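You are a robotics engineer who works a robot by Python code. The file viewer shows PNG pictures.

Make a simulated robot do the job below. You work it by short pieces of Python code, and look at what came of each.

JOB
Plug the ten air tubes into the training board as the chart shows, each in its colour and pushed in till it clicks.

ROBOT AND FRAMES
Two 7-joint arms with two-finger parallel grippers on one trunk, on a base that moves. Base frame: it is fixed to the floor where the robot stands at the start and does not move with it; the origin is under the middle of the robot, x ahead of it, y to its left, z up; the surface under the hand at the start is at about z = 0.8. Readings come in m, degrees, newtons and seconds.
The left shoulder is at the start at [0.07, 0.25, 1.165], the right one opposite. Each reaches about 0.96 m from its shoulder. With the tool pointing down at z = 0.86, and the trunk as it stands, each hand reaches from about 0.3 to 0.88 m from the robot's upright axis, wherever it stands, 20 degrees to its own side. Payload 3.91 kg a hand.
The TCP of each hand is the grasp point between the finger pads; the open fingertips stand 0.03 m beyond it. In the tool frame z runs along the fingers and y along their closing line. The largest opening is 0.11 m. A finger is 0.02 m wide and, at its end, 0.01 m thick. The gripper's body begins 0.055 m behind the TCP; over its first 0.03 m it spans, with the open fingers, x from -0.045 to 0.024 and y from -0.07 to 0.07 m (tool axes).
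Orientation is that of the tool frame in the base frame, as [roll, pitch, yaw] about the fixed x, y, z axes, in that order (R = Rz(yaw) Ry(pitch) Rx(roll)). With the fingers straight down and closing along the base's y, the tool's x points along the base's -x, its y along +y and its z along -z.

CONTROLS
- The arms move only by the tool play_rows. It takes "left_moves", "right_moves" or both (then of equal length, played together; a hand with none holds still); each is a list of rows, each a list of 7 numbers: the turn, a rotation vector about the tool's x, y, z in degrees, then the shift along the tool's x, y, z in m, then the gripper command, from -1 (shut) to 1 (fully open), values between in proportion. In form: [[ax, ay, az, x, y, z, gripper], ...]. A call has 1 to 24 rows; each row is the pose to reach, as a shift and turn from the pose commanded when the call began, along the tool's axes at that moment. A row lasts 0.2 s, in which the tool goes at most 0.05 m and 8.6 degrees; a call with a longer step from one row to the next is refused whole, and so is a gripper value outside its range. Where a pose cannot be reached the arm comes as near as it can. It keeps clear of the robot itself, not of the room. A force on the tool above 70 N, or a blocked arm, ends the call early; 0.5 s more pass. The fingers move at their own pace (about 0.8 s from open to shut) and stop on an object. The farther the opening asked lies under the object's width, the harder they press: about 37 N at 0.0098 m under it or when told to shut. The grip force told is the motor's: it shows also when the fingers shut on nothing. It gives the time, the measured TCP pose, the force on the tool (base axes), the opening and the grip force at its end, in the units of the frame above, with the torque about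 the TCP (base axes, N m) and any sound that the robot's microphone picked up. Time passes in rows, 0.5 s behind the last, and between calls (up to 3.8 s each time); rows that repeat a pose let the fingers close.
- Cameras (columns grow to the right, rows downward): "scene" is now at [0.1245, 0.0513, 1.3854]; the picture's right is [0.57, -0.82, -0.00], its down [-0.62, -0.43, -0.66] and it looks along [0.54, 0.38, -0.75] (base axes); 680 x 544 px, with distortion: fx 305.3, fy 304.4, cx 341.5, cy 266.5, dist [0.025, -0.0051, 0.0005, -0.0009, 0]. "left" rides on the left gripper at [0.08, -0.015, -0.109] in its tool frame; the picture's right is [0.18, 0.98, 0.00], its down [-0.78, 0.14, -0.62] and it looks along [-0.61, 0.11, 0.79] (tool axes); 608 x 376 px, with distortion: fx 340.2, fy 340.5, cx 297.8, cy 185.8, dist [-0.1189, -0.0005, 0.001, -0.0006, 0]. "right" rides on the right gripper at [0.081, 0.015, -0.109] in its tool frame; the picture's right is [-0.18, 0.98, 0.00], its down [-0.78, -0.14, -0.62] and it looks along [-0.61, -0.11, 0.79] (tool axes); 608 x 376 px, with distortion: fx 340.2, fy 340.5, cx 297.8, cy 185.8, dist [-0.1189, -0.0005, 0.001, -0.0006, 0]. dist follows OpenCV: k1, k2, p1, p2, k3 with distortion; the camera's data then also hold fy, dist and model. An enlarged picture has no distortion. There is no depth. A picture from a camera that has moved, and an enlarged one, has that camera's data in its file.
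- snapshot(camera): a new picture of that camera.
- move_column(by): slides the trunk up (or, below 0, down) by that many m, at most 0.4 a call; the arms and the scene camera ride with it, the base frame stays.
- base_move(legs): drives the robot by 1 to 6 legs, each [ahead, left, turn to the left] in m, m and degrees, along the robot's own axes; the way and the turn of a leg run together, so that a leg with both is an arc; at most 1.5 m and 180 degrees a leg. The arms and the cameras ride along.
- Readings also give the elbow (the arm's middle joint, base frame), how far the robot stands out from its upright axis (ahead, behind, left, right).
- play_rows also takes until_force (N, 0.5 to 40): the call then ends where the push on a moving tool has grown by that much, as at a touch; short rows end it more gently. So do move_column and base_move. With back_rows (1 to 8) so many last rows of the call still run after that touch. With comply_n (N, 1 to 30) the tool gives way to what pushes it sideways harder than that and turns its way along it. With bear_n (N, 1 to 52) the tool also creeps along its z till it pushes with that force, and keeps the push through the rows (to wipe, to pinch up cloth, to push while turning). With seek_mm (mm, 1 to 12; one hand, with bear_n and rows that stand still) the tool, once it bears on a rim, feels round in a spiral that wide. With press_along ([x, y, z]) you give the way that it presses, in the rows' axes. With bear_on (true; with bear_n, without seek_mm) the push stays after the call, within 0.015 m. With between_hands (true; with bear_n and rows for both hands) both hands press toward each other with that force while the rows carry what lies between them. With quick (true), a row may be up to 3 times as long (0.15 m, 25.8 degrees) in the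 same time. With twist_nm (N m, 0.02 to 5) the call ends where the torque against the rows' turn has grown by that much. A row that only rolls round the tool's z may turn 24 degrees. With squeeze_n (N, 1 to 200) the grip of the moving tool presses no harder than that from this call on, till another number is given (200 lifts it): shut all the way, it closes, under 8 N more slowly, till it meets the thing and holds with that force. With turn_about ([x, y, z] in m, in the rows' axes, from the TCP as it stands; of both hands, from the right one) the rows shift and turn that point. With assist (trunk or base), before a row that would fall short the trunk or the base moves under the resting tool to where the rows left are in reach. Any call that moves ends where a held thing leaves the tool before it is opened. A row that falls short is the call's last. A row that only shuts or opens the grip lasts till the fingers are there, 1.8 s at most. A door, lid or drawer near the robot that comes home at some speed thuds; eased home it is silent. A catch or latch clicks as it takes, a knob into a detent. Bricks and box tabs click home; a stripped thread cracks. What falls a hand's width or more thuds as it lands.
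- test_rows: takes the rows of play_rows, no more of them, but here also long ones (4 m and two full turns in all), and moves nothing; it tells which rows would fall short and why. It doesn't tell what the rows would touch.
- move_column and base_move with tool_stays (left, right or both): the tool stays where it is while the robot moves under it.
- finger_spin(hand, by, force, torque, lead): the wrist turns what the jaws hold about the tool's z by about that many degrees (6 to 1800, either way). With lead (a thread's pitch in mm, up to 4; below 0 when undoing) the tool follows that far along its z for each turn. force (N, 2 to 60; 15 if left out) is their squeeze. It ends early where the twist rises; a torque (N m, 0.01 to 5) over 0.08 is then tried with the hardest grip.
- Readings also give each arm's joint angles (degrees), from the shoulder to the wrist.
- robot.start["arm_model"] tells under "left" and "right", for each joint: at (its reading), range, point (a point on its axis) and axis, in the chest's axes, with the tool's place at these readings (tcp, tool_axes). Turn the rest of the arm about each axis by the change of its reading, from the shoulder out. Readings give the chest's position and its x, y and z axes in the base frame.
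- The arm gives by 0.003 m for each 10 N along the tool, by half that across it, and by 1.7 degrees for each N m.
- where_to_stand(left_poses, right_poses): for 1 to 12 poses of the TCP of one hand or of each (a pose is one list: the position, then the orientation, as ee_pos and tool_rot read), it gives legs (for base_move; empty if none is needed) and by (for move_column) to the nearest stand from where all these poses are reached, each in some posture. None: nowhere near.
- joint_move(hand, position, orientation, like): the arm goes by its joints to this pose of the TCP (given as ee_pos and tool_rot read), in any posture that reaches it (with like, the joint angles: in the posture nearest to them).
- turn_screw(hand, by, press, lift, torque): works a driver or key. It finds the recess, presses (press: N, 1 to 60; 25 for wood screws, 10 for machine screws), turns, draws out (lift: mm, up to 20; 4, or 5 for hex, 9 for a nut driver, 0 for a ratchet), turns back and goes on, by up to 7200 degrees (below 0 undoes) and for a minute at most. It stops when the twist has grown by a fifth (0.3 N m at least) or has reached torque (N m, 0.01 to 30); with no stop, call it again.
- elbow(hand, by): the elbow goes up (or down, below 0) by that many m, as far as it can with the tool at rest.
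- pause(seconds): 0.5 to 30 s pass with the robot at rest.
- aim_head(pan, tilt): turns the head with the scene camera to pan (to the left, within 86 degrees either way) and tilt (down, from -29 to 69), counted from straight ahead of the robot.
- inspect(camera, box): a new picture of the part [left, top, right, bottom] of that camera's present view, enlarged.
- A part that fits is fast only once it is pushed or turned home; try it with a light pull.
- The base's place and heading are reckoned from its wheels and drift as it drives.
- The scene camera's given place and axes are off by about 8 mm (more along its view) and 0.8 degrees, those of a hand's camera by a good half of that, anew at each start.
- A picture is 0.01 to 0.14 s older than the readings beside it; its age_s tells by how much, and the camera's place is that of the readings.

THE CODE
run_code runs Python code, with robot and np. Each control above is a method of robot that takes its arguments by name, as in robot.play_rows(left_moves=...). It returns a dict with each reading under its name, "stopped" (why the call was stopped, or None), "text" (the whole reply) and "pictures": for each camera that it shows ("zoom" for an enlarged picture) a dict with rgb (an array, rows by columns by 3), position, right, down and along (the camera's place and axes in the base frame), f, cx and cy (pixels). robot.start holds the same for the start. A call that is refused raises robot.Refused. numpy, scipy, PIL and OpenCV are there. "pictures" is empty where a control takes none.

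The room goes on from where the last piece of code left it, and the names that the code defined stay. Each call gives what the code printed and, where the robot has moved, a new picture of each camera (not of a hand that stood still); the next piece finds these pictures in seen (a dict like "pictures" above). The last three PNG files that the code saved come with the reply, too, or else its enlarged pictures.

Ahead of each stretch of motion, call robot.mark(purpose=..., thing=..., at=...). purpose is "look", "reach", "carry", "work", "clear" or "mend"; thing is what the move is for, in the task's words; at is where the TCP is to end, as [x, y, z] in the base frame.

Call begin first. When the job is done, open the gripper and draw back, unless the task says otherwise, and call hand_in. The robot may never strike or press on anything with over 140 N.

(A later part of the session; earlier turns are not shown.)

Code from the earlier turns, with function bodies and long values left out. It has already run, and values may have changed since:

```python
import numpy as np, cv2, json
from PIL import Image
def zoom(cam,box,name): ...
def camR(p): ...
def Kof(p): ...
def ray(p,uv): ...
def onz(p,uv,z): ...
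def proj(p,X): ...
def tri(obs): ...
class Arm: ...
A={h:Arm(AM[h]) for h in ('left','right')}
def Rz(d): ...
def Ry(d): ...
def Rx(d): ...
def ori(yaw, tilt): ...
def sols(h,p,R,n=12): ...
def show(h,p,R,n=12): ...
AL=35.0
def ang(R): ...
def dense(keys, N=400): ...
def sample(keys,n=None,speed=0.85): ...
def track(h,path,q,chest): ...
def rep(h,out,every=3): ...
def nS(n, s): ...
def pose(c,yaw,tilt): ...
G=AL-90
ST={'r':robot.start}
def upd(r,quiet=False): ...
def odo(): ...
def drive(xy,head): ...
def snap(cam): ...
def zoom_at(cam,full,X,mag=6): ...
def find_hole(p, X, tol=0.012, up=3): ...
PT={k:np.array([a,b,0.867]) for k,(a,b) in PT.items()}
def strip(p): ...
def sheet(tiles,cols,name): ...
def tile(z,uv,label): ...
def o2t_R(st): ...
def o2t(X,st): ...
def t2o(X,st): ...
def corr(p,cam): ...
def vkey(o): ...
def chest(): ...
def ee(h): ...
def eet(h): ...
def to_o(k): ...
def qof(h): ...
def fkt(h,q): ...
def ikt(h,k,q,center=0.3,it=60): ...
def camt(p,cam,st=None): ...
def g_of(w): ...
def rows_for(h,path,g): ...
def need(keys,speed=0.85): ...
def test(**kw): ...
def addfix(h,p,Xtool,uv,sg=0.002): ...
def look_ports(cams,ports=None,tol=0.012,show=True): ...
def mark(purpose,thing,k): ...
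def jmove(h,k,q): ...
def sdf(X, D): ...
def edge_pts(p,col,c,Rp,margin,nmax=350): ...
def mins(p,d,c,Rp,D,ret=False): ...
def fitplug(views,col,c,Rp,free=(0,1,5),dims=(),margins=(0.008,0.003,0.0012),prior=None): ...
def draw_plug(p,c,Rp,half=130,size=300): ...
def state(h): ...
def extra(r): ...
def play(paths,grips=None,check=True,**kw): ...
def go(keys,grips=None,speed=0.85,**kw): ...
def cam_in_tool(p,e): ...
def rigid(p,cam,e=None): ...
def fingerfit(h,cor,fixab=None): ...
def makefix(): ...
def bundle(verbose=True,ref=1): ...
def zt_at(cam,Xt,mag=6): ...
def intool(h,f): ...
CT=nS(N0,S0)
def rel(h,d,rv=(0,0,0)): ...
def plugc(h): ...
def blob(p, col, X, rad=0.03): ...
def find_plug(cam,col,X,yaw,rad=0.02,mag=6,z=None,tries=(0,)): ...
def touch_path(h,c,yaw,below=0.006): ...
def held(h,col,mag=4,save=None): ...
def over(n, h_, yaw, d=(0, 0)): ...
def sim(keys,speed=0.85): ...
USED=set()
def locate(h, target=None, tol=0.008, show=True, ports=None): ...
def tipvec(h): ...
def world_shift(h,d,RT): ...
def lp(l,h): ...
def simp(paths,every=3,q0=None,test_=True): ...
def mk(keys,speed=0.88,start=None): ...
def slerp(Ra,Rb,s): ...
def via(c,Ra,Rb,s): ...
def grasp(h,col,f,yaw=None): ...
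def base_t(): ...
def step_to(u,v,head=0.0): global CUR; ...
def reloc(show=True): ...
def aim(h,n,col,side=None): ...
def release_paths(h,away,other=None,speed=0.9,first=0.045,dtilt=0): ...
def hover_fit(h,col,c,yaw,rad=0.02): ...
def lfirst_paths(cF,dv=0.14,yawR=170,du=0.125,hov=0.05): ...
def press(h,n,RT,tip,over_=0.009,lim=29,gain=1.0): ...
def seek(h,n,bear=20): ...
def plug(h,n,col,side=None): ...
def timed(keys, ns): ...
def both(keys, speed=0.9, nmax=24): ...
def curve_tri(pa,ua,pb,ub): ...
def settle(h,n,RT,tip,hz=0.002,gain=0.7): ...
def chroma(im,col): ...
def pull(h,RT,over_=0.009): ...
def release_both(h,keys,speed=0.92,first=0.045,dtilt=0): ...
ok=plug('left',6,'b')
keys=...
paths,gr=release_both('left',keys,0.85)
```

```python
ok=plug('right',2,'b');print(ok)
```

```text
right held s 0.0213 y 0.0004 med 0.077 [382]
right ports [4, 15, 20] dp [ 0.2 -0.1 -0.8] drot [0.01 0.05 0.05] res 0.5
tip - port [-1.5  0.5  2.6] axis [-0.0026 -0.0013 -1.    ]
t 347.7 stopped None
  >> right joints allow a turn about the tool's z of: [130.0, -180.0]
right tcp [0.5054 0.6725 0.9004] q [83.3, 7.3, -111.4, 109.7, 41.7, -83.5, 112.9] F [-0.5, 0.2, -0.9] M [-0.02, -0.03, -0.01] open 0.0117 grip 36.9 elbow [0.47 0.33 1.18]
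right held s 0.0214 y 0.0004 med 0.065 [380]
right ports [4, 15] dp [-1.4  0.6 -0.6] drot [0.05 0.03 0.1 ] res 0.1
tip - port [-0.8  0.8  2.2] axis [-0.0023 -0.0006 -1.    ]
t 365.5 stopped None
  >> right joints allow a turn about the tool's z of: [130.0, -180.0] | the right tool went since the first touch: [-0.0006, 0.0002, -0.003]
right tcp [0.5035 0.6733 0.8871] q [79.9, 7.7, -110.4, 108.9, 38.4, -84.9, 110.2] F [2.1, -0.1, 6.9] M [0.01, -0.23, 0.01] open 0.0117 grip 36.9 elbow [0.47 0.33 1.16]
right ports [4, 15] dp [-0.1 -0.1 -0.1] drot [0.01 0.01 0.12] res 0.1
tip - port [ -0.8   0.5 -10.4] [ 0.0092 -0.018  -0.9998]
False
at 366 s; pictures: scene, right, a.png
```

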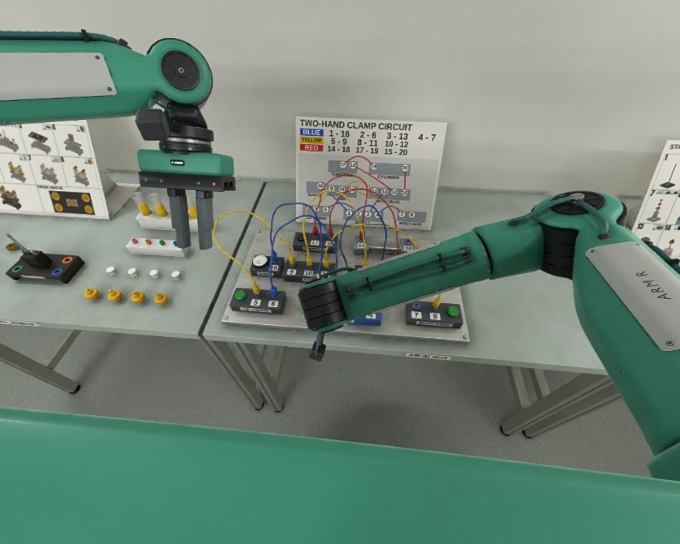

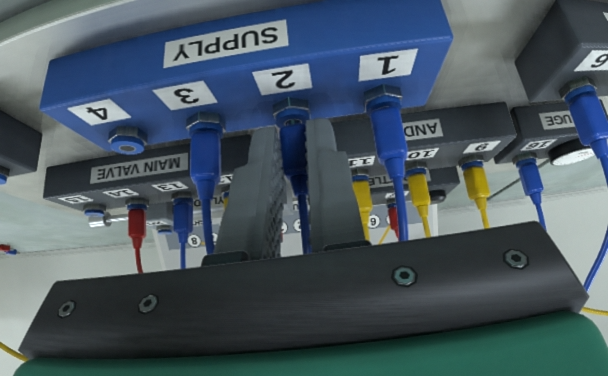

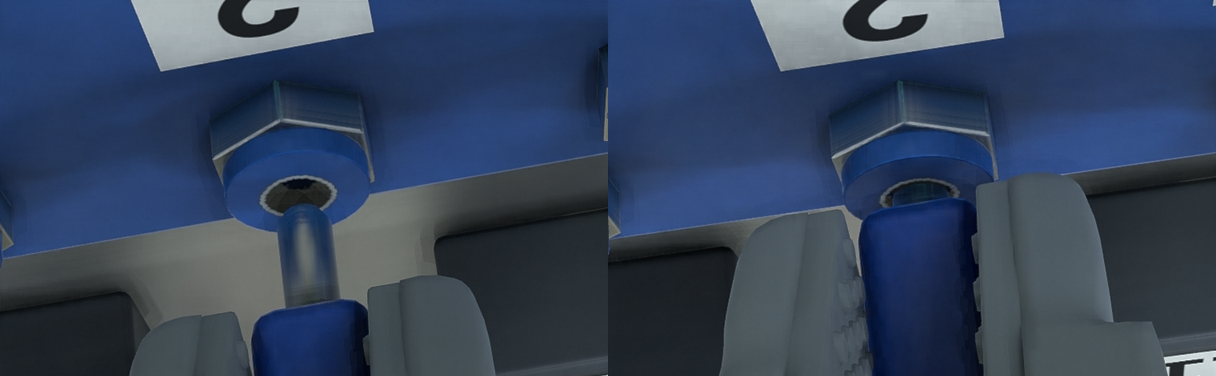

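```python
def shove(h,n,bear=22,rows=4):
    r=upd(robot.play_rows(**{h+'_moves':[[0,0,0,0,0,0,-1]]*rows},bear_n=bear,press_along=[float(v) for v in nS(0,1)]));extra(r);state(h)
    USED.add(n);pT,RT2,sn_=locate(h,n);USED.discard(n);d=pT+RT2@tipvec(h)-PT[n];print('tip - port',(d*1e3).round(1),RT2@nS(0,1))
    return 'snap' in r['text'],-d[2],RT2
mark('work','press the blue plug into port 2',eet('right')[0]-[0,0,0.003])
sn,depth,RT2=shove('right',2);print(sn,depth);print(ST['r']['text'])
a=zt_at('right',PT[2],4.5);Image.fromarray(a['rgb']).save('a.png')
```

```text
t 366.5 stopped None
  >> right joints allow a turn about the tool's z of: [130.0, -180.0] | heard: snap
right tcp [0.5042 0.6736 0.8844] q [79.3, 7.7, -110.6, 108.6, 37.4, -84.9, 110.7] F [2.6, -1.1, 21.3] M [0.05, -0.35, -0.01] open 0.0117 grip 37.3 elbow [0.46 0.33 1.15]
right ports [4, 15] dp [-1.  -0.6 -0.8] drot [0.07 0.06 0.14] res 0.2
tip - port [ -0.7   0.4 -13.6] [ 0.0168 -0.0125 -0.9998]
True 0.013644291625614646
time: 366.5
left_ee_pos: [0.2925, 0.9269, 1.1522]
left_tool_rot: [179.6, -34.1, -170.2]
left_ft_force: [-0.1, 0.4, -0.5]
left_mean force: [0.04, -0.08, -0.1]
left_moment: [-0.02, -0.03, -0.01]
left_opening: 0.0219
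left_finger_force: 0.0
left_joint angles: [117.4, 50.1, -112.8, 110.6, 134.0, -102.2, 57.8]
left_elbow: [0.1305, 1.1986, 1.351]
right_ee_pos: [0.3886, 0.751, 0.8844]
right_tool_rot: [-179.0, 36.0, -168.8]
right_ft_force: [2.6, -1.1, 21.3]
right_mean force: [2.49, -0.96, 13.57]
right_moment: [0.05, -0.35, -0.01]
right_opening: 0.0117
right_finger_force: 37.3
right_joint angles: [79.3, 7.7, -110.6, 108.6, 37.4, -84.9, 110.7]
right_elbow: [0.4067, 0.4011, 1.1524]
right joints allow a turn about the tool's z of: [130.0, -180.0]
trunk travel left (down, up): [-0.667, 0.273]
robot x, y, heading: [-0.0962, 0.6111, 9.1]
stands out: [0.605, 0.29, 0.627, 0.357]
chest position: [-0.0914, 0.6121, 1.2325]
chest axes: [[0.9872, 0.1594, -0.0024], [-0.1595, 0.9872, -0.0008], [0.0022, 0.0012, 1.0]]
head pan, tilt: [6.1, 49.9]
heard: snap
at 367 s; pictures: scene, right, a.png
```

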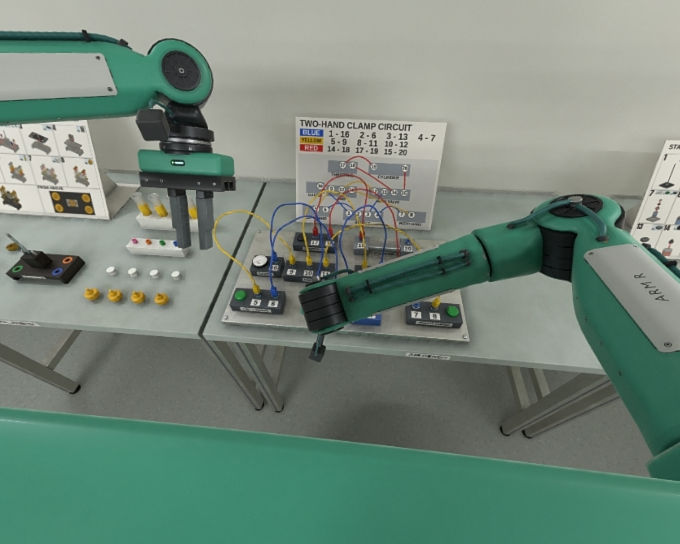

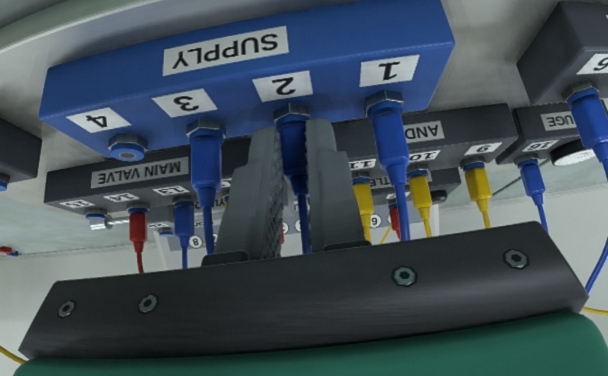

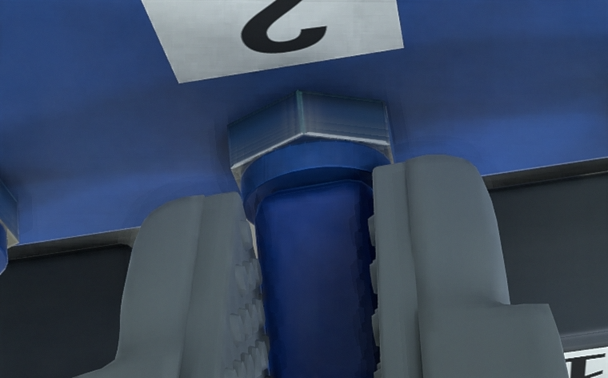

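```python
r=play({'right':[world_shift('right',[0,0,0.0018*s],RT2) for s in (0.6,1,1)]},check=False)
print(r['right_ft_force'])
```

```text
t 367.2 stopped None
  >> right joints allow a turn about the tool's z of: [130.0, -180.0]
right tcp [0.5042 0.6736 0.8844] q [79.4, 7.7, -110.5, 108.7, 37.5, -85.0, 110.6] F [1.2, -0.8, 17.2] M [0.06, -0.28, -0.01] open 0.0117 grip 37.3 elbow [0.46 0.33 1.15]
[1.2, -0.8, 17.2]
at 367 s; pictures: scene
```

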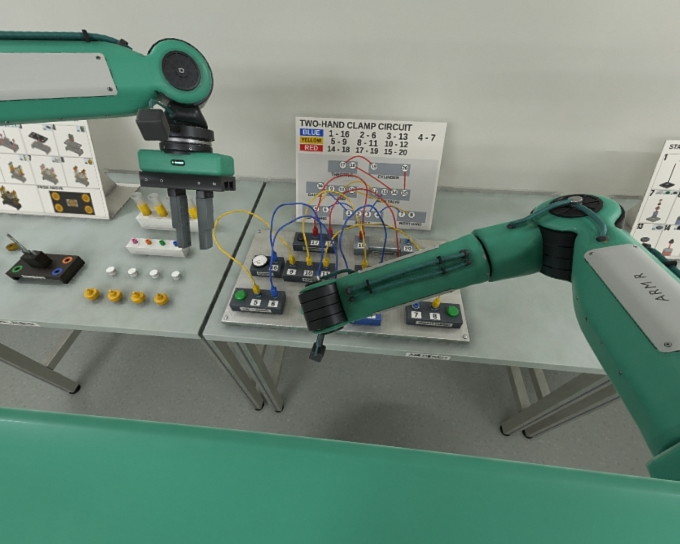

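```python
r=play({'right':[world_shift('right',[0,0,0.0064*s],RT2) for s in (0.6,1,1)]},check=False)
print(r['right_ft_force'])
```

```text
t 367.9 stopped None
  >> right joints allow a turn about the tool's z of: [130.0, -180.0]
right tcp [0.5047 0.6736 0.8847] q [79.4, 7.9, -110.2, 108.8, 38.1, -84.9, 110.2] F [2.0, -0.1, 1.5] M [0.07, -0.1, 0.04] open 0.0117 grip 37.2 elbow [0.46 0.33 1.16]
[2.0, -0.1, 1.5]
at 368 s; pictures: scene
```

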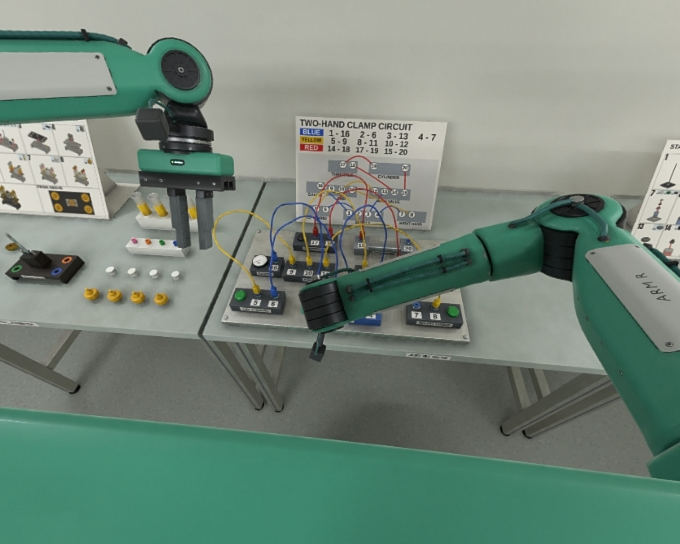

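```python
F=pull('right',RT2); print('pop' in ST['r']['text'])
if F<-1.3: USED.add(2)
def at_base(k,uv):
    b=base_t()[0];return (k[0]-np.r_[np.array(uv)-b,0],k[1])
def chk(h,ks,uv,q):
    prev=None
    for name,k in ks:
        k=at_base(k,uv)
        if prev is None: prev=fkt(h,q)[:2]
        for k2 in sample([prev,k],40): q,e,_=ikt(h,k2,q,center=0.02,it=12)
        prev=k;x,R,ps=fkt(h,q);m=A[h].margin(q);off=np.r_[np.array(uv)-base_t()[0],0]
        print(h,name,'err %.4f'%e,'q',np.degrees(q).round(0),'m %d j%d'%(m.min(),m.argmin()+1),'el',(ps[3]+off).round(2),'wr',(ps[5]+off).round(2))
    return q
for uv in [(0.125,0.13),(0.13,0.11),(0.13,0.16)]:
    print(uv)
    chk('left',[('R9n',pose([0.49,-0.012,0.806],0,G)),('B10n',pose([0.537,-0.043,0.806],0,G)),('mid',pose([0.6,0.2,0.95],20,10)),('15',over(15,-0.014,80))],uv,qof('left'))
    chk('right',[('m',pose([0.8,0.0,1.1],90,0)),('R9f',pose([0.958,-0.012,0.806],180,G)),('B10f',pose([1.0,-0.05,0.806],180,G)),('m',pose([0.85,0.2,0.95],130,10)),('20',over(20,-0.014,80)),('20b',over(20,-0.014,65))],uv,qof('right'))
```

```text
t 368.6 stopped None
  >> right joints allow a turn about the tool's z of: [130.0, -180.0]
right tcp [0.5049 0.6728 0.885 ] q [79.4, 8.0, -110.1, 108.7, 38.4, -84.7, 109.9] F [0.7, 0.9, -3.5] M [0.08, 0.01, 0.0] open 0.0117 grip 37.2 elbow [0.46 0.32 1.15]
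pull: Fz -3.5 rose 0.0003
False
(0.125, 0.13)
left R9n err 0.0000 q [  73.   -8. -116.   63.  138.  -84.   60.] m 14 j2 el [0.57 0.3  1.11] wr [ 0.67 -0.01  0.93]
left B10n err 0.0000 q [  71.  -16. -116.   45.  139.  -93.   54.] m 6 j2 el [0.55 0.25 1.1 ] wr [ 0.71 -0.04  0.93]
left mid err 0.0000 q [ 122.   11. -137.  121.   92.  -47.  119.] m 10 j3 el [0.54 0.44 1.43] wr [0.56 0.19 1.16]
left 15 err 0.0000 q [ 107.   33. -147.  113.   71.  -74.  163.] m 0 j3 el [0.53 0.59 1.32] wr [0.61 0.36 1.04]
right m err 0.0000 q [ 105.   26. -101.   79.  104.  -88.  -39.] m 26 j6 el [ 0.55 -0.28  1.32] wr [ 0.8  -0.    1.32]
right R9f err 0.0000 q [  83.   15. -130.   66.   20.  -39.  -67.] m 17 j3 el [ 0.58 -0.21  1.17] wr [ 0.78 -0.01  0.93]
right B10f err 0.0000 q [  82.   14. -131.   56.   23.  -29.  -70.] m 15 j3 el [ 0.58 -0.21  1.16] wr [ 0.82 -0.05  0.93]
right m err 0.0000 q [  89.   -6. -106.   37.  113.  -80.  -90.] m 16 j2 el [ 0.59 -0.06  1.22] wr [0.88 0.17 1.16]
right 20 err 0.0021 q [ 69. -23. -90.  38.  86. -47. -24.] m 0 j2 el [0.54 0.05 1.11] wr [0.72 0.36 1.04]
right 20b err 0.0000 q [ 71. -22. -95.  45.  73. -44.   5.] m 0 j2 el [0.54 0.05 1.11] wr [0.69 0.38 1.04]
(0.13, 0.11)
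left R9n err 0.0000 q [  74.   -5. -116.   68.  137.  -82.   60.] m 17 j2 el [0.58 0.3  1.11] wr [ 0.67 -0.01  0.93]
left B10n err 0.0000 q [  72.  -12. -116.   51.  138.  -91.   55.] m 10 j2 el [0.57 0.25 1.11] wr [ 0.71 -0.04  0.93]
left mid err 0.0000 q [ 122.   15. -137.  123.   89.  -48.  119.] m 10 j3 el [0.54 0.44 1.43] wr [0.56 0.19 1.16]
left 15 err 0.0000 q [ 107.   37. -147.  114.   68.  -75.  162.] m 0 j3 el [0.52 0.59 1.31] wr [0.61 0.36 1.04]
right m err 0.0000 q [ 105.   24. -101.   79.  104.  -88.  -37.] m 26 j6 el [ 0.56 -0.29  1.32] wr [ 0.8  -0.    1.32]
right R9f err 0.0000 q [  83.   13. -131.   66.   21.  -40.  -66.] m 16 j3 el [ 0.59 -0.22  1.17] wr [ 0.78 -0.01  0.93]
right B10f err 0.0000 q [  82.   13. -132.   57.   24.  -31.  -69.] m 15 j3 el [ 0.59 -0.22  1.17] wr [ 0.82 -0.05  0.93]
right m err 0.0000 q [  89.   -9. -105.   35.  112.  -80.  -89.] m 14 j2 el [ 0.59 -0.07  1.22] wr [0.88 0.17 1.16]
right 20 err 0.0242 q [ 66. -23. -82.  39.  74. -50. -21.] m 0 j2 el [0.53 0.03 1.09] wr [0.72 0.34 1.04]
right 20b err 0.0143 q [ 65. -23. -85.  44.  61. -49.   4.] m 0 j2 el [0.53 0.03 1.08] wr [0.69 0.36 1.04]
(0.13, 0.16)
left R9n err 0.0000 q [  72.  -12. -116.   59.  139.  -85.   60.] m 10 j2 el [0.57 0.3  1.11] wr [ 0.67 -0.01  0.93]
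left B10n err 0.0000 q [  69.  -21. -116.   38.  139.  -95.   53.] m 1 j2 el [0.54 0.24 1.1 ] wr [ 0.71 -0.04  0.93]
left mid err 0.0000 q [ 123.    6. -136.  119.   95.  -45.  121.] m 10 j3 el [0.55 0.43 1.44] wr [0.56 0.19 1.16]
left 15 err 0.0000 q [ 107.   28. -147.  114.   73.  -73.  167.] m 0 j3 el [0.55 0.59 1.32] wr [0.61 0.36 1.04]
right m err 0.0000 q [ 106.   30. -103.   81.  104.  -88.  -40.] m 27 j6 el [ 0.55 -0.27  1.33] wr [ 0.8  -0.    1.32]
right R9f err 0.0000 q [  83.   19. -129.   69.   17.  -38.  -67.] m 18 j3 el [ 0.58 -0.21  1.17] wr [ 0.78 -0.01  0.93]
right B10f err 0.0000 q [  82.   18. -130.   58.   20.  -29.  -70.] m 16 j3 el [ 0.58 -0.2   1.17] wr [ 0.82 -0.05  0.93]
right m err 0.0000 q [  91.   -1. -108.   45.  114.  -78.  -88.] m 22 j2 el [ 0.6  -0.07  1.23] wr [0.88 0.17 1.16]
right 20 err 0.0000 q [  81.  -19. -113.   48.  110.  -36.  -21.] m 3 j2 el [0.57 0.05 1.17] wr [0.72 0.37 1.04]
right 20b err 0.0000 q [  88.  -22. -125.   54.  103.  -27.   12.] m 0 j2 el [0.57 0.07 1.21] wr [0.69 0.38 1.04]
at 369 s; pictures: scene
```

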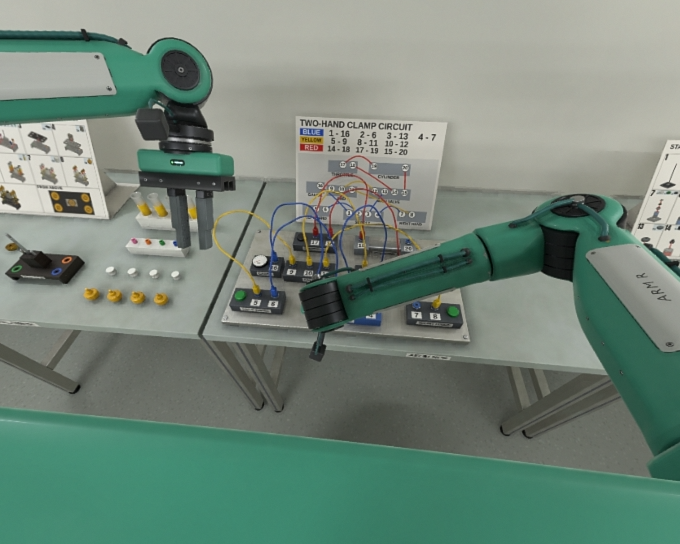

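```python
keys={'right':[pose([0.465,0.645,0.985],12,28),pose([0.485,0.57,1.10],45,14),pose([0.60,0.47,1.135],85,-5)]}
paths,gr=release_both('right',keys,0.9)
qq=simp(paths,every=2)
mark('clear','plug in port 2',keys['right'][-1]); r=play(paths,gr)
z=zoom('scene',[200,170,480,350],'board')
```

```text
0 | r c[0.52 0.67 0.86] m 30(j6) el[0.47 0.33 1.15] wr[0.4  0.67 1.04]
 2 | r c[0.48 0.67 0.91] m 24(j6) el[0.47 0.32 1.17] wr[0.36 0.67 1.09]
 4 | r c[0.47 0.64 0.99] m 18(j4) el[0.46 0.27 1.23] wr[0.36 0.62 1.18]
 6 | r c[0.47 0.61 1.05] m 17(j4) el[0.44 0.21 1.27] wr[0.39 0.58 1.25]
 8 | r c[0.48 0.58 1.09] m 20(j4) el[0.42 0.17 1.29] wr[0.43 0.54 1.3 ]
10 | r c[0.5  0.55 1.11] m 26(j4) el[0.41 0.15 1.29] wr[0.47 0.51 1.32]
12 | r c[0.53 0.52 1.13] m 23(j6) el[0.41 0.15 1.3 ] wr[0.52 0.5  1.34]
14 | r c[0.58 0.49 1.13] m 16(j6) el[0.41 0.16 1.3 ] wr[0.58 0.49 1.35]
16 | r c[0.6  0.47 1.13] m 13(j6) el[0.42 0.17 1.3 ] wr[0.6  0.48 1.35]
n 17 {'right': [102.0, 32.0, -89.0, 94.0, 99.0, -101.0, -22.0]}
every row is in reach
t 372.5 stopped None
  >> right joints allow a turn about the tool's z of: [200.0, -150.0]
right tcp [0.5983 0.4679 1.1641] q [101.7, 32.4, -87.6, 95.5, 98.6, -102.2, -21.6] F [-0.5, 0.2, -0.5] M [0.03, -0.05, 0.02] open 0.0216 grip 0.0 elbow [0.42 0.17 1.31]
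at 372 s; pictures: scene, right, board.png
```

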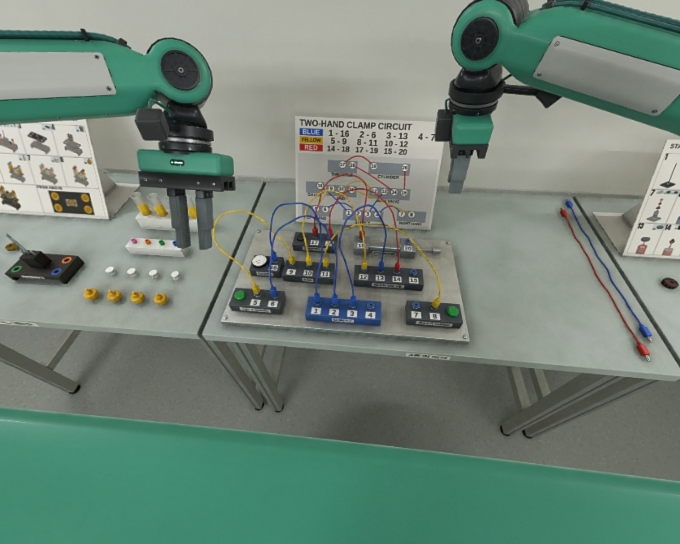

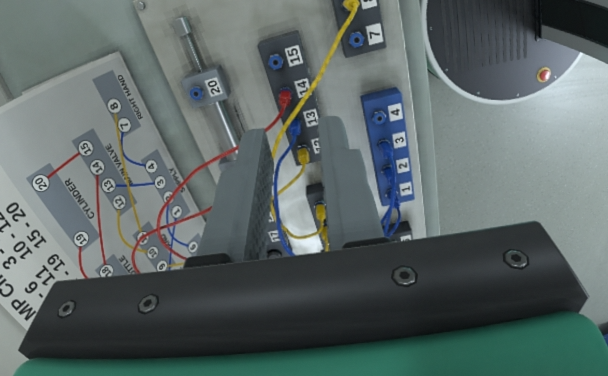

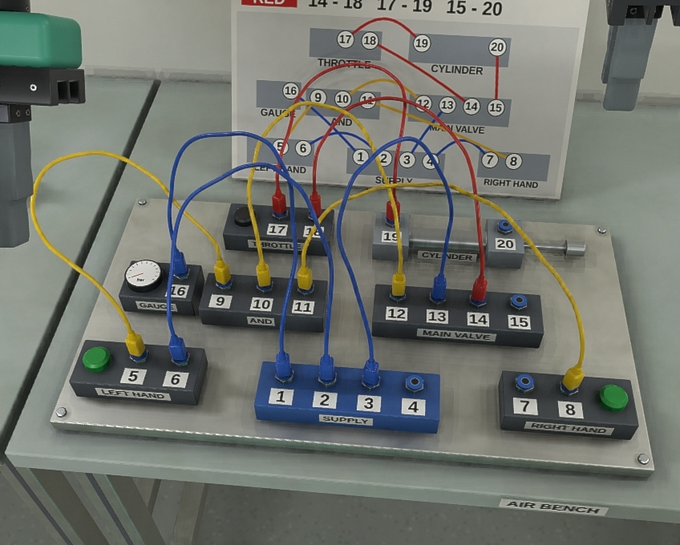

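```python
p=camt(rigid(snap('scene'),'scene'),'scene')
for uv,u in (((313,213),0.53),((367,204),0.58),((370,219),0.58)):
    d=ray(p,uv);print((p['position']+d*(u-p['position'][0])/d[0]).round(3))
mark('reach','near plug of the last red tube',pose([0.49,-0.012,0.806],0,G))
step_to(0.135,0.18)
fN,_=find_plug('scene','r',[0.49,-0.012],180,rad=0.03); im1=draw_plug(_,fN['c'],fN['R'],size=378)
fF,_=find_plug('scene','r',[0.958,-0.012],0,rad=0.03); im2=draw_plug(_,fF['c'],fF['R'],size=378)
Image.fromarray(np.hstack([im1,im2])).save('a.png')
```

```text
[0.53  0.705 1.114]
[0.58  0.614 1.1  ]
[0.58  0.606 1.064]
t 375.6 stopped None
reloc [4, 7, 15, 20] drift mm [4.8 0.2] deg -0.10 res mm 0.1 base (array([0.1382, 0.1878]), np.float64(0.32599414207946686))
scene r [ 0.4909 -0.0163  0.806 ] yaw -179.0 med 0.208 [255]
scene r [ 0.9572 -0.0147  0.806 ] yaw 1.0 med 0.224 [133]
at 376 s; pictures: scene, right, left, a.png
```

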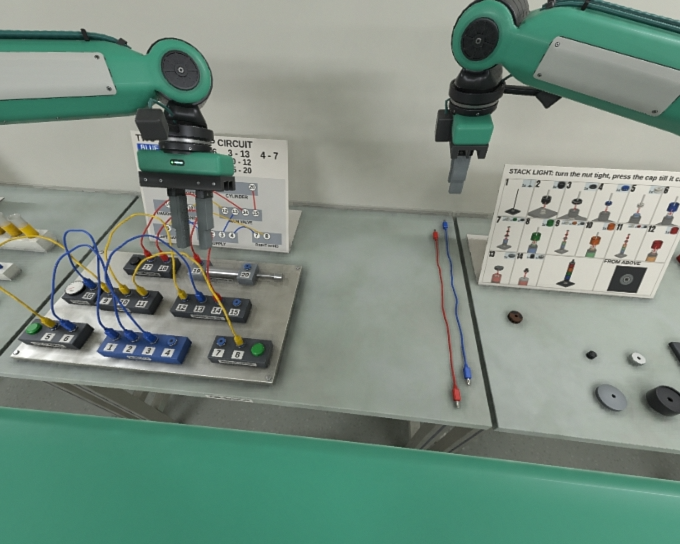

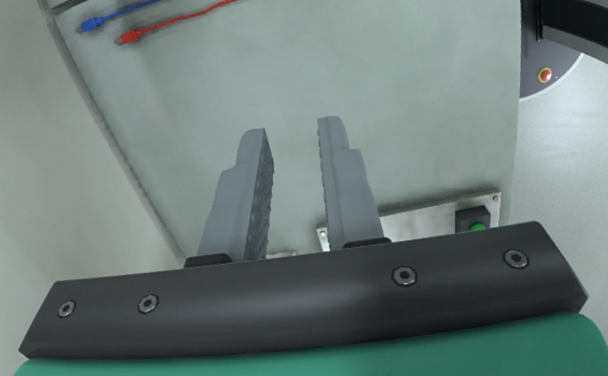

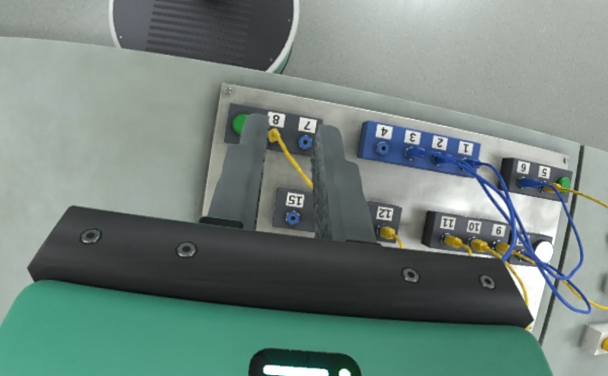

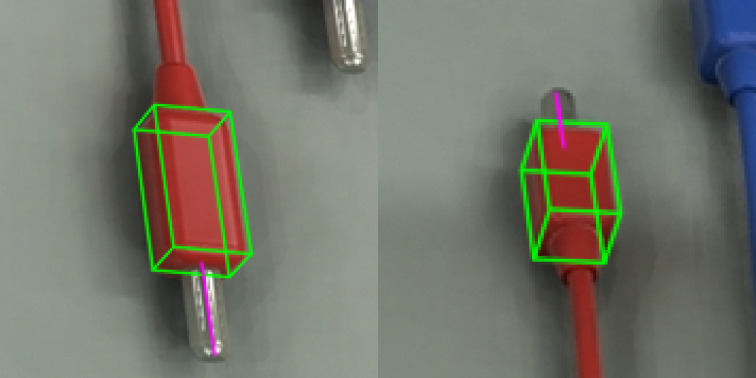

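```python
cN=fN['c'].copy();cF=fF['c'].copy()
keys={'left':[pose([0.535,0.32,1.03],0,-42),pose([0.50,0.14,0.905],0,-52),pose(cN+[0.003,0,0.05],1,G)],
      'right':[pose([0.81,0.025,1.135],118,-22),pose([0.855,0.01,1.125],150,-38),pose([0.865,0.005,1.115],170,-47)]}
paths=both(keys,0.85)
qq=simp(paths,every=2)
```

```text
0 | l c[0.56 0.43 1.12] m 13(j6) el[0.46 0.73 1.35] wr[0.68 0.43 1.3 ] | r c[0.74 0.05 1.14] m 11(j6) el[ 0.56 -0.25  1.3 ] wr[0.74 0.07 1.35] d0.43 w0.37
 2 | l c[0.55 0.39 1.08] m 19(j6) el[0.49 0.7  1.34] wr[0.68 0.39 1.26] | r c[0.77 0.04 1.14] m  9(j6) el[ 0.57 -0.23  1.31] wr[0.77 0.08 1.35] d0.42 w0.33
 4 | l c[0.54 0.34 1.04] m 24(j6) el[0.53 0.66 1.32] wr[0.68 0.34 1.21] | r c[0.8  0.03 1.14] m 10(j6) el[ 0.57 -0.22  1.32] wr[0.77 0.09 1.34] d0.42 w0.30
 6 | l c[0.53 0.28 1.  ] m 27(j5) el[0.57 0.6  1.29] wr[0.67 0.28 1.15] | r c[0.83 0.02 1.13] m 14(j6) el[ 0.57 -0.22  1.32] wr[0.77 0.09 1.33] d0.42 w0.27
 8 | l c[0.51 0.21 0.95] m 26(j5) el[0.59 0.54 1.24] wr[0.67 0.21 1.09] | r c[0.84 0.01 1.13] m 20(j6) el[ 0.57 -0.23  1.32] wr[0.76 0.09 1.32] d0.43 w0.27
10 | l c[0.5  0.14 0.91] m 24(j5) el[0.61 0.47 1.2 ] wr[0.67 0.14 1.04] | r c[0.85 0.01 1.13] m 26(j6) el[ 0.56 -0.25  1.32] wr[0.74 0.08 1.3 ] d0.44 w0.28
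12 | l c[0.5  0.06 0.88] m 19(j2) el[0.6  0.39 1.16] wr[0.67 0.06 1.01] | r c[0.86 0.01 1.12] m 33(j6) el[ 0.55 -0.27  1.32] wr[0.73 0.06 1.28] d0.44 w0.28
14 | l c[ 0.49 -0.    0.86] m  9(j2) el[0.58 0.33 1.14] wr[ 0.67 -0.    0.99] | r c[0.86 0.01 1.12] m 40(j6) el[ 0.54 -0.29  1.31] wr[0.71 0.04 1.27] d0.45 w0.29
15 | l c[ 0.49 -0.02  0.86] m  7(j2) el[0.58 0.31 1.13] wr[ 0.67 -0.01  0.98] | r c[0.86 0.   1.12] m 40(j4) el[ 0.53 -0.29  1.31] wr[0.71 0.03 1.27] d0.45 w0.29
n 16 {'left': [76.0, -16.0, -114.0, 59.0, 142.0, -85.0, 64.0], 'right': [105.0, 38.0, -104.0, 103.0, 53.0, -74.0, -95.0]}
every row is in reach
at 376 s; pictures: scene
```

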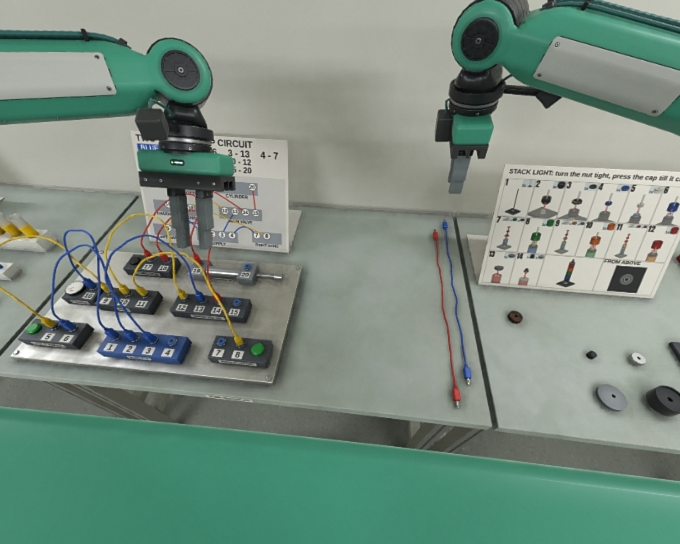

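```python
r=play(paths)
fN=hover_fit('left','r',cN,-179,rad=0.02)
```

```text
t 380.0 stopped None
  >> left joints allow a turn about the tool's z of: [250.0, -110.0] | right joints allow a turn about the tool's z of: [320.0, -90.0]
left tcp [ 0.5122 -0.0139  0.875 ] q [72.7, -14.0, -107.4, 60.5, 134.7, -87.4, 67.7] F [0.2, 0.3, 0.5] M [0.03, 0.02, -0.01] open 0.0219 grip 0.0 elbow [0.57 0.33 1.11]
right tcp [0.8483 0.0094 1.1366] q [105.7, 37.7, -104.7, 104.4, 53.3, -74.0, -94.6] F [0.5, -0.9, 0.3] M [-0.01, 0.02, 0.02] open 0.0216 grip 0.1 elbow [ 0.54 -0.29  1.31]
left r [ 0.4886 -0.0146  0.806 ] yaw -179.2 med 0.156 [517]
in tool: n -0.0690 y -0.0000 s 0.0237 axis tilt n 0.1 y 0.2 med 0.156 [517]
at 380 s; pictures: scene, right, left, b.png
```

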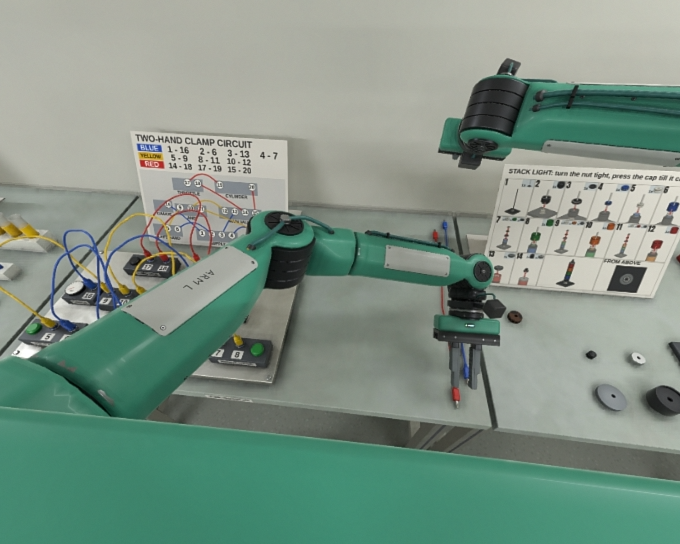

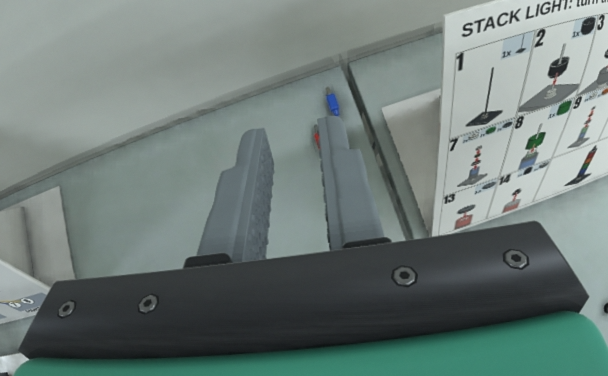

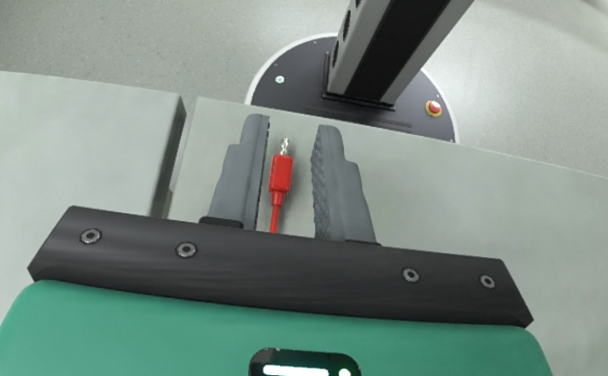

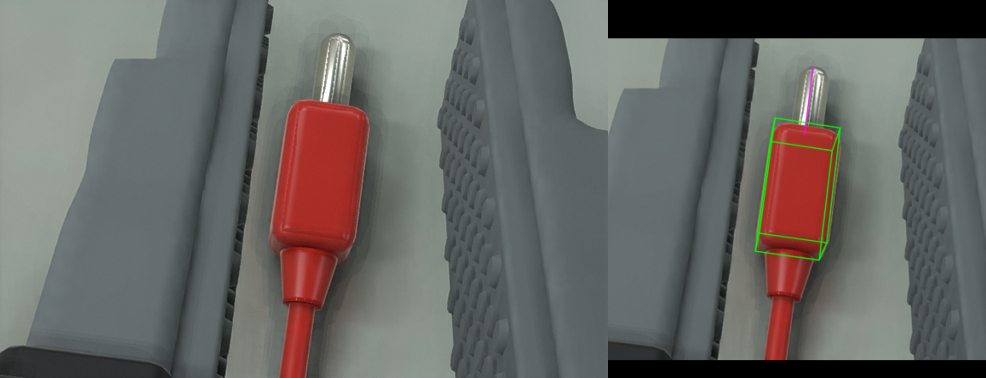

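```python
ok=grasp('left','r',fN);print(ok)
fF,_=find_plug('scene','r',cF,0,rad=0.03);cF=fF['c'].copy()
paths=lfirst_paths(cF,dv=0.19,du=0.125,yawR=172)
qq=simp(paths,every=2)
```

```text
t 383.9 stopped stopped in row 14 (left hand): the force on the tool changed by as much as was asked; the commanded pose now lies on the row's line, as far along as the tool got
  >> left joints allow a turn about the tool's z of: [240.0, -120.0] | stopped in row 14 (left hand): the force on the tool changed by as much as was asked; the commanded pose now lies on the row's line, as far along as the tool got
left tcp [ 0.5101 -0.0156  0.8248] q [67.6, -16.0, -109.1, 54.2, 131.5, -87.9, 64.2] F [0.0, -0.7, -0.6] M [0.02, -0.02, 0.01] open 0.0219 grip 0.1 elbow [0.55 0.31 1.08]
left r [ 0.4896 -0.016   0.8055] yaw -179.6 med 0.074 [689]
in tool: n -0.0194 y -0.0000 s 0.0204 axis tilt n -0.3 y 0.6 med 0.074 [689]
t 384.5 stopped None
  >> left joints allow a turn about the tool's z of: [240.0, -120.0]
left tcp [ 0.5096 -0.0152  0.8254] q [67.5, -16.0, -109.1, 54.3, 131.5, -87.8, 64.3] F [0.3, 0.2, 0.4] M [0.0, -0.03, 0.0] open 0.012 grip 37.3 elbow [0.55 0.31 1.08]
left held s 0.0200 y -0.0001 med 0.144 [351]
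True
scene r [ 0.9569 -0.0147  0.806 ] yaw 0.8 med 0.220 [132]
 0 | l c[ 0.49 -0.01  0.82] m  8(j2) el[0.57 0.32 1.1 ] wr[ 0.66 -0.01  0.96] | r c[0.86 0.01 1.11] m 40(j4) el[ 0.54 -0.29  1.31] wr[0.71 0.03 1.27] d0.47 w0.31
 2 | l c[ 0.5  -0.01  0.86] m 11(j2) el[0.59 0.34 1.15] wr[ 0.64 -0.01  1.03] | r c[0.86 0.01 1.11] m 40(j4) el[ 0.54 -0.29  1.31] wr[0.71 0.03 1.27] d0.44 w0.25
 4 | l c[0.52 0.01 0.88] m 12(j2) el[0.6  0.35 1.2 ] wr[0.61 0.   1.08] | r c[0.86 0.01 1.11] m 40(j4) el[ 0.54 -0.29  1.31] wr[0.71 0.03 1.27] d0.42 w0.22
 6 | l c[0.54 0.03 0.89] m 14(j2) el[0.6  0.36 1.25] wr[0.59 0.02 1.1 ] | r c[0.86 0.01 1.11] m 40(j4) el[ 0.54 -0.29  1.31] wr[0.71 0.03 1.27] d0.39 w0.21
 8 | l c[0.56 0.05 0.9 ] m 16(j2) el[0.6  0.37 1.29] wr[0.56 0.05 1.12] | r c[0.87 0.01 1.1 ] m 41(j4) el[ 0.54 -0.29  1.3 ] wr[0.72 0.03 1.25] d0.37 w0.21
10 | l c[0.58 0.09 0.9 ] m 20(j2) el[0.6  0.4  1.32] wr[0.53 0.1  1.12] | r c[ 0.89 -0.    1.04] m 38(j3) el[ 0.55 -0.28  1.27] wr[0.73 0.03 1.18] d0.35 w0.22
12 | l c[0.6  0.13 0.91] m 21(j3) el[0.6  0.45 1.34] wr[0.52 0.17 1.11] | r c[ 0.92 -0.01  0.98] m 36(j3) el[ 0.56 -0.27  1.24] wr[0.75 0.02 1.12] d0.35 w0.28
14 | l c[0.61 0.17 0.91] m 16(j3) el[0.59 0.5  1.33] wr[0.51 0.23 1.09] | r c[ 0.94 -0.01  0.92] m 35(j3) el[ 0.56 -0.26  1.2 ] wr[0.77 0.01 1.05] d0.37 w0.34
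16 | l c[0.62 0.17 0.92] m 16(j3) el[0.59 0.51 1.32] wr[0.5  0.24 1.09] | r c[ 0.95 -0.01  0.87] m 34(j3) el[ 0.57 -0.24  1.17] wr[0.78 0.01 0.99] d0.39 w0.37
17 | l c[0.62 0.17 0.92] m 16(j3) el[0.59 0.51 1.32] wr[0.5  0.24 1.09] | r c[ 0.95 -0.01  0.86] m 34(j3) el[ 0.57 -0.24  1.16] wr[0.78 0.01 0.98] d0.39 w0.37
n 18 {'left': [105.0, 13.0, -131.0, 127.0, 35.0, -55.0, 109.0], 'right': [80.0, 29.0, -113.0, 78.0, 20.0, -52.0, -79.0]}
every row is in reach
at 385 s; pictures: scene, left, a.png
```

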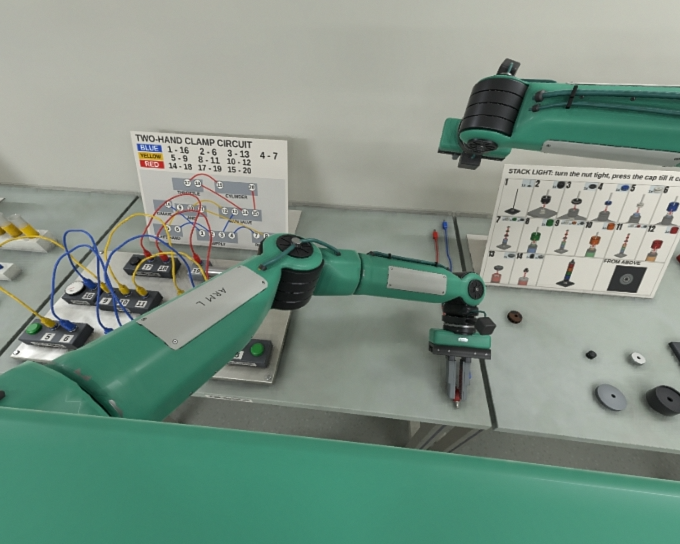

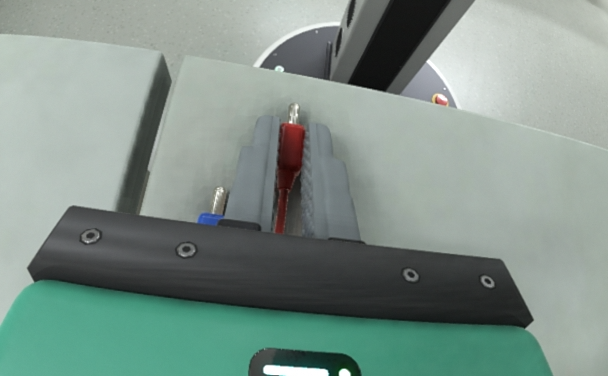

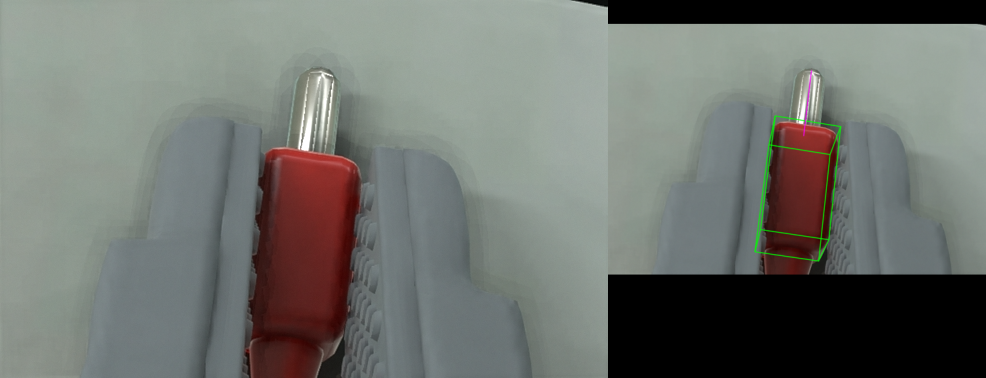

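```python
def lfirst2(cF,end,yawL=5,yawR=172,hov=0.05):
    c=plugc('left');end=np.array(end,float)
    kl=[pose(c+[0.005,0.003,0.035],0,G+8),pose(np.r_[c[:2]+[0.47,0.36]*(end-c)[:2],0.895],yawL*0.3,-8),pose(end,yawL,AL)]
    k0=eet('right');k1=pose(cF+[-0.003,0,hov],yawR,G)
    pl=sample([eet('left')]+kl);n=len(pl)+2
    pl+= [pl[-1]]*2
    nr=max(need([k0,k1],0.7),8);pr=[k0]*(n-nr)+sample([k0,via((k0[0]+k0[1]@CT)*0.4+0.6*(k1[0]+k1[1]@CT)+[0,0,0.015],k0[1],k1[1],0.7),k1],nr)
    return {'left':pl,'right':pr}
paths=lfirst2(cF,[0.625,0.16,0.915],yawL=3)
qq=simp(paths,every=3)
mark('reach','far plug of the last red tube',pose(cF,175,G)); r=play(paths)
fF=hover_fit('right','r',cF,-8,rad=0.03)
```

```text
0 | l c[ 0.49 -0.01  0.82] m  8(j2) el[0.57 0.32 1.1 ] wr[ 0.66 -0.01  0.96] | r c[0.86 0.01 1.11] m 40(j4) el[ 0.54 -0.29  1.31] wr[0.71 0.03 1.27] d0.47 w0.31
 3 | l c[0.51 0.   0.87] m 13(j2) el[0.6  0.35 1.18] wr[0.62 0.   1.06] | r c[0.86 0.01 1.11] m 40(j4) el[ 0.54 -0.29  1.31] wr[0.71 0.03 1.27] d0.43 w0.23
 6 | l c[0.55 0.04 0.89] m 16(j2) el[0.6  0.38 1.26] wr[0.59 0.04 1.11] | r c[0.86 0.01 1.11] m 40(j4) el[ 0.54 -0.29  1.31] wr[0.71 0.03 1.27] d0.39 w0.20
 9 | l c[0.58 0.08 0.9 ] m 17(j2) el[0.59 0.38 1.33] wr[0.54 0.08 1.12] | r c[ 0.89 -0.    1.04] m 38(j3) el[ 0.55 -0.28  1.27] wr[0.73 0.03 1.18] d0.35 w0.21
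12 | l c[0.61 0.14 0.91] m 17(j3) el[0.58 0.39 1.36] wr[0.51 0.14 1.1 ] | r c[ 0.93 -0.01  0.95] m 35(j3) el[ 0.56 -0.27  1.22] wr[0.76 0.02 1.08] d0.35 w0.28
15 | l c[0.62 0.16 0.91] m 15(j3) el[0.58 0.39 1.37] wr[0.5  0.15 1.09] | r c[ 0.95 -0.01  0.87] m 34(j3) el[ 0.57 -0.24  1.17] wr[0.78 0.01 0.99] d0.37 w0.33
16 | l c[0.62 0.16 0.91] m 15(j3) el[0.58 0.39 1.37] wr[0.5  0.15 1.09] | r c[ 0.95 -0.01  0.86] m 34(j3) el[ 0.57 -0.24  1.16] wr[0.78 0.01 0.98] d0.38 w0.33
n 17 {'left': [111.0, -5.0, -132.0, 119.0, 56.0, -65.0, 139.0], 'right': [80.0, 29.0, -113.0, 78.0, 20.0, -52.0, -79.0]}
every row is in reach
t 388.4 stopped None
  >> left joints allow a turn about the tool's z of: [80.0, -130.0] | right joints allow a turn about the tool's z of: [330.0, -120.0]
left tcp [0.6065 0.1592 0.9331] q [109.2, -3.7, -130.0, 119.1, 55.3, -67.7, 137.6] F [0.1, 0.0, 0.4] M [0.01, 0.03, 0.03] open 0.012 grip 37.1 elbow [0.59 0.4  1.35]
right tcp [ 0.9347 -0.012   0.8754] q [80.2, 29.3, -112.5, 79.3, 19.7, -51.9, -79.1] F [-0.2, 0.1, 0.1] M [0.03, 0.02, -0.04] open 0.0216 grip 0.0 elbow [ 0.57 -0.24  1.16]
right r [ 0.9587 -0.0151  0.806 ] yaw -22.2 med 0.140 [553]
in tool: n -0.0694 y -0.0002 s 0.0244 axis tilt n 0.1 y 14.0 med 0.140 [553]
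at 388 s; pictures: scene, right, left, b.png
```

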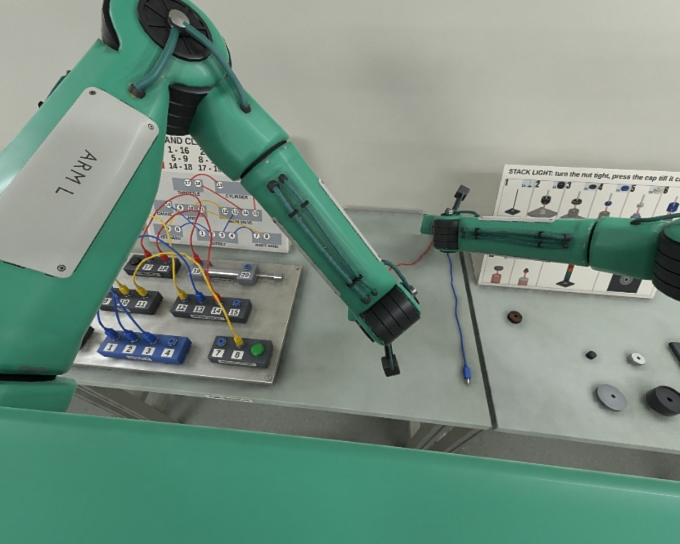

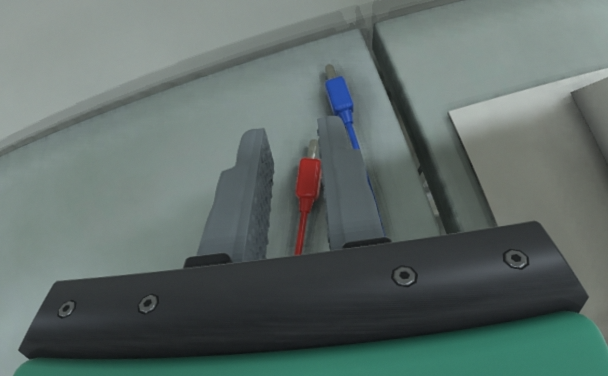

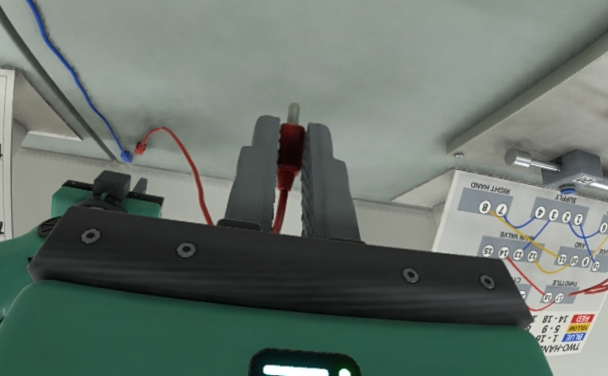

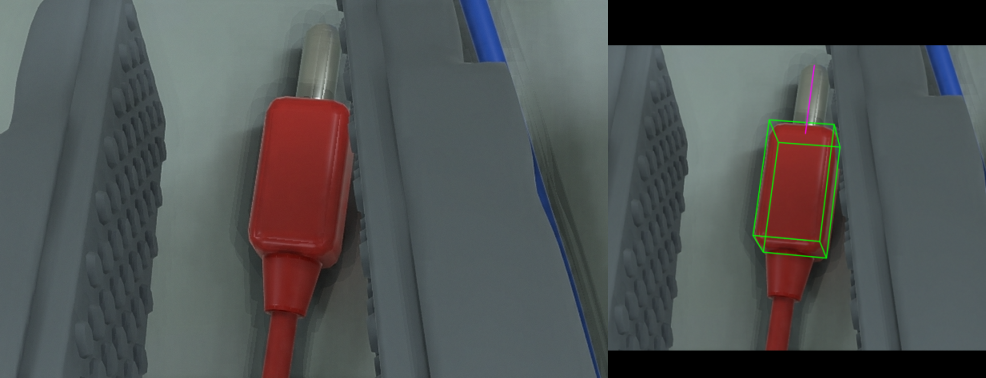

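```python
ok=grasp('right','r',fF);print(ok)
print([np.degrees(np.array(getattr(A['left'],a))).round(0) for a in ('lo','hi') if hasattr(A['left'],a)], A['left'].__dict__.keys())
```

```text
t 392.2 stopped stopped in row 16 (right hand): the force on the tool changed by as much as was asked; the commanded pose now lies on the row's line, as far along as the tool got
  >> right joints allow a turn about the tool's z of: [310.0, -120.0] | stopped in row 16 (right hand): the force on the tool changed by as much as was asked; the commanded pose now lies on the row's line, as far along as the tool got
right tcp [ 0.9382 -0.008   0.8252] q [73.9, 21.5, -110.4, 68.4, 20.1, -61.4, -71.8] F [-0.1, -1.0, 0.8] M [-0.04, -0.03, -0.04] open 0.0216 grip 0.7 elbow [ 0.57 -0.19  1.12]
right r [ 0.9572 -0.0155  0.8059] yaw -22.2 med 0.091 [661]
in tool: n -0.0194 y -0.0002 s 0.0203 axis tilt n -0.4 y 0.1 med 0.091 [661]
t 392.8 stopped None
  >> right joints allow a turn about the tool's z of: [310.0, -120.0]
right tcp [ 0.9404 -0.0082  0.826 ] q [73.9, 21.4, -110.4, 68.2, 20.2, -61.2, -72.0] F [-0.4, -1.1, 1.7] M [-0.01, -0.03, -0.05] open 0.0119 grip 37.0 elbow [ 0.57 -0.19  1.12]
right held s 0.0200 y 0.0002 med 0.076 [330]
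True
[] dict_keys(['q0', 'lim', 'p', 'a', 'tcp', 'R0', 'K', 'K2'])
at 393 s; pictures: scene, right, a.png
```

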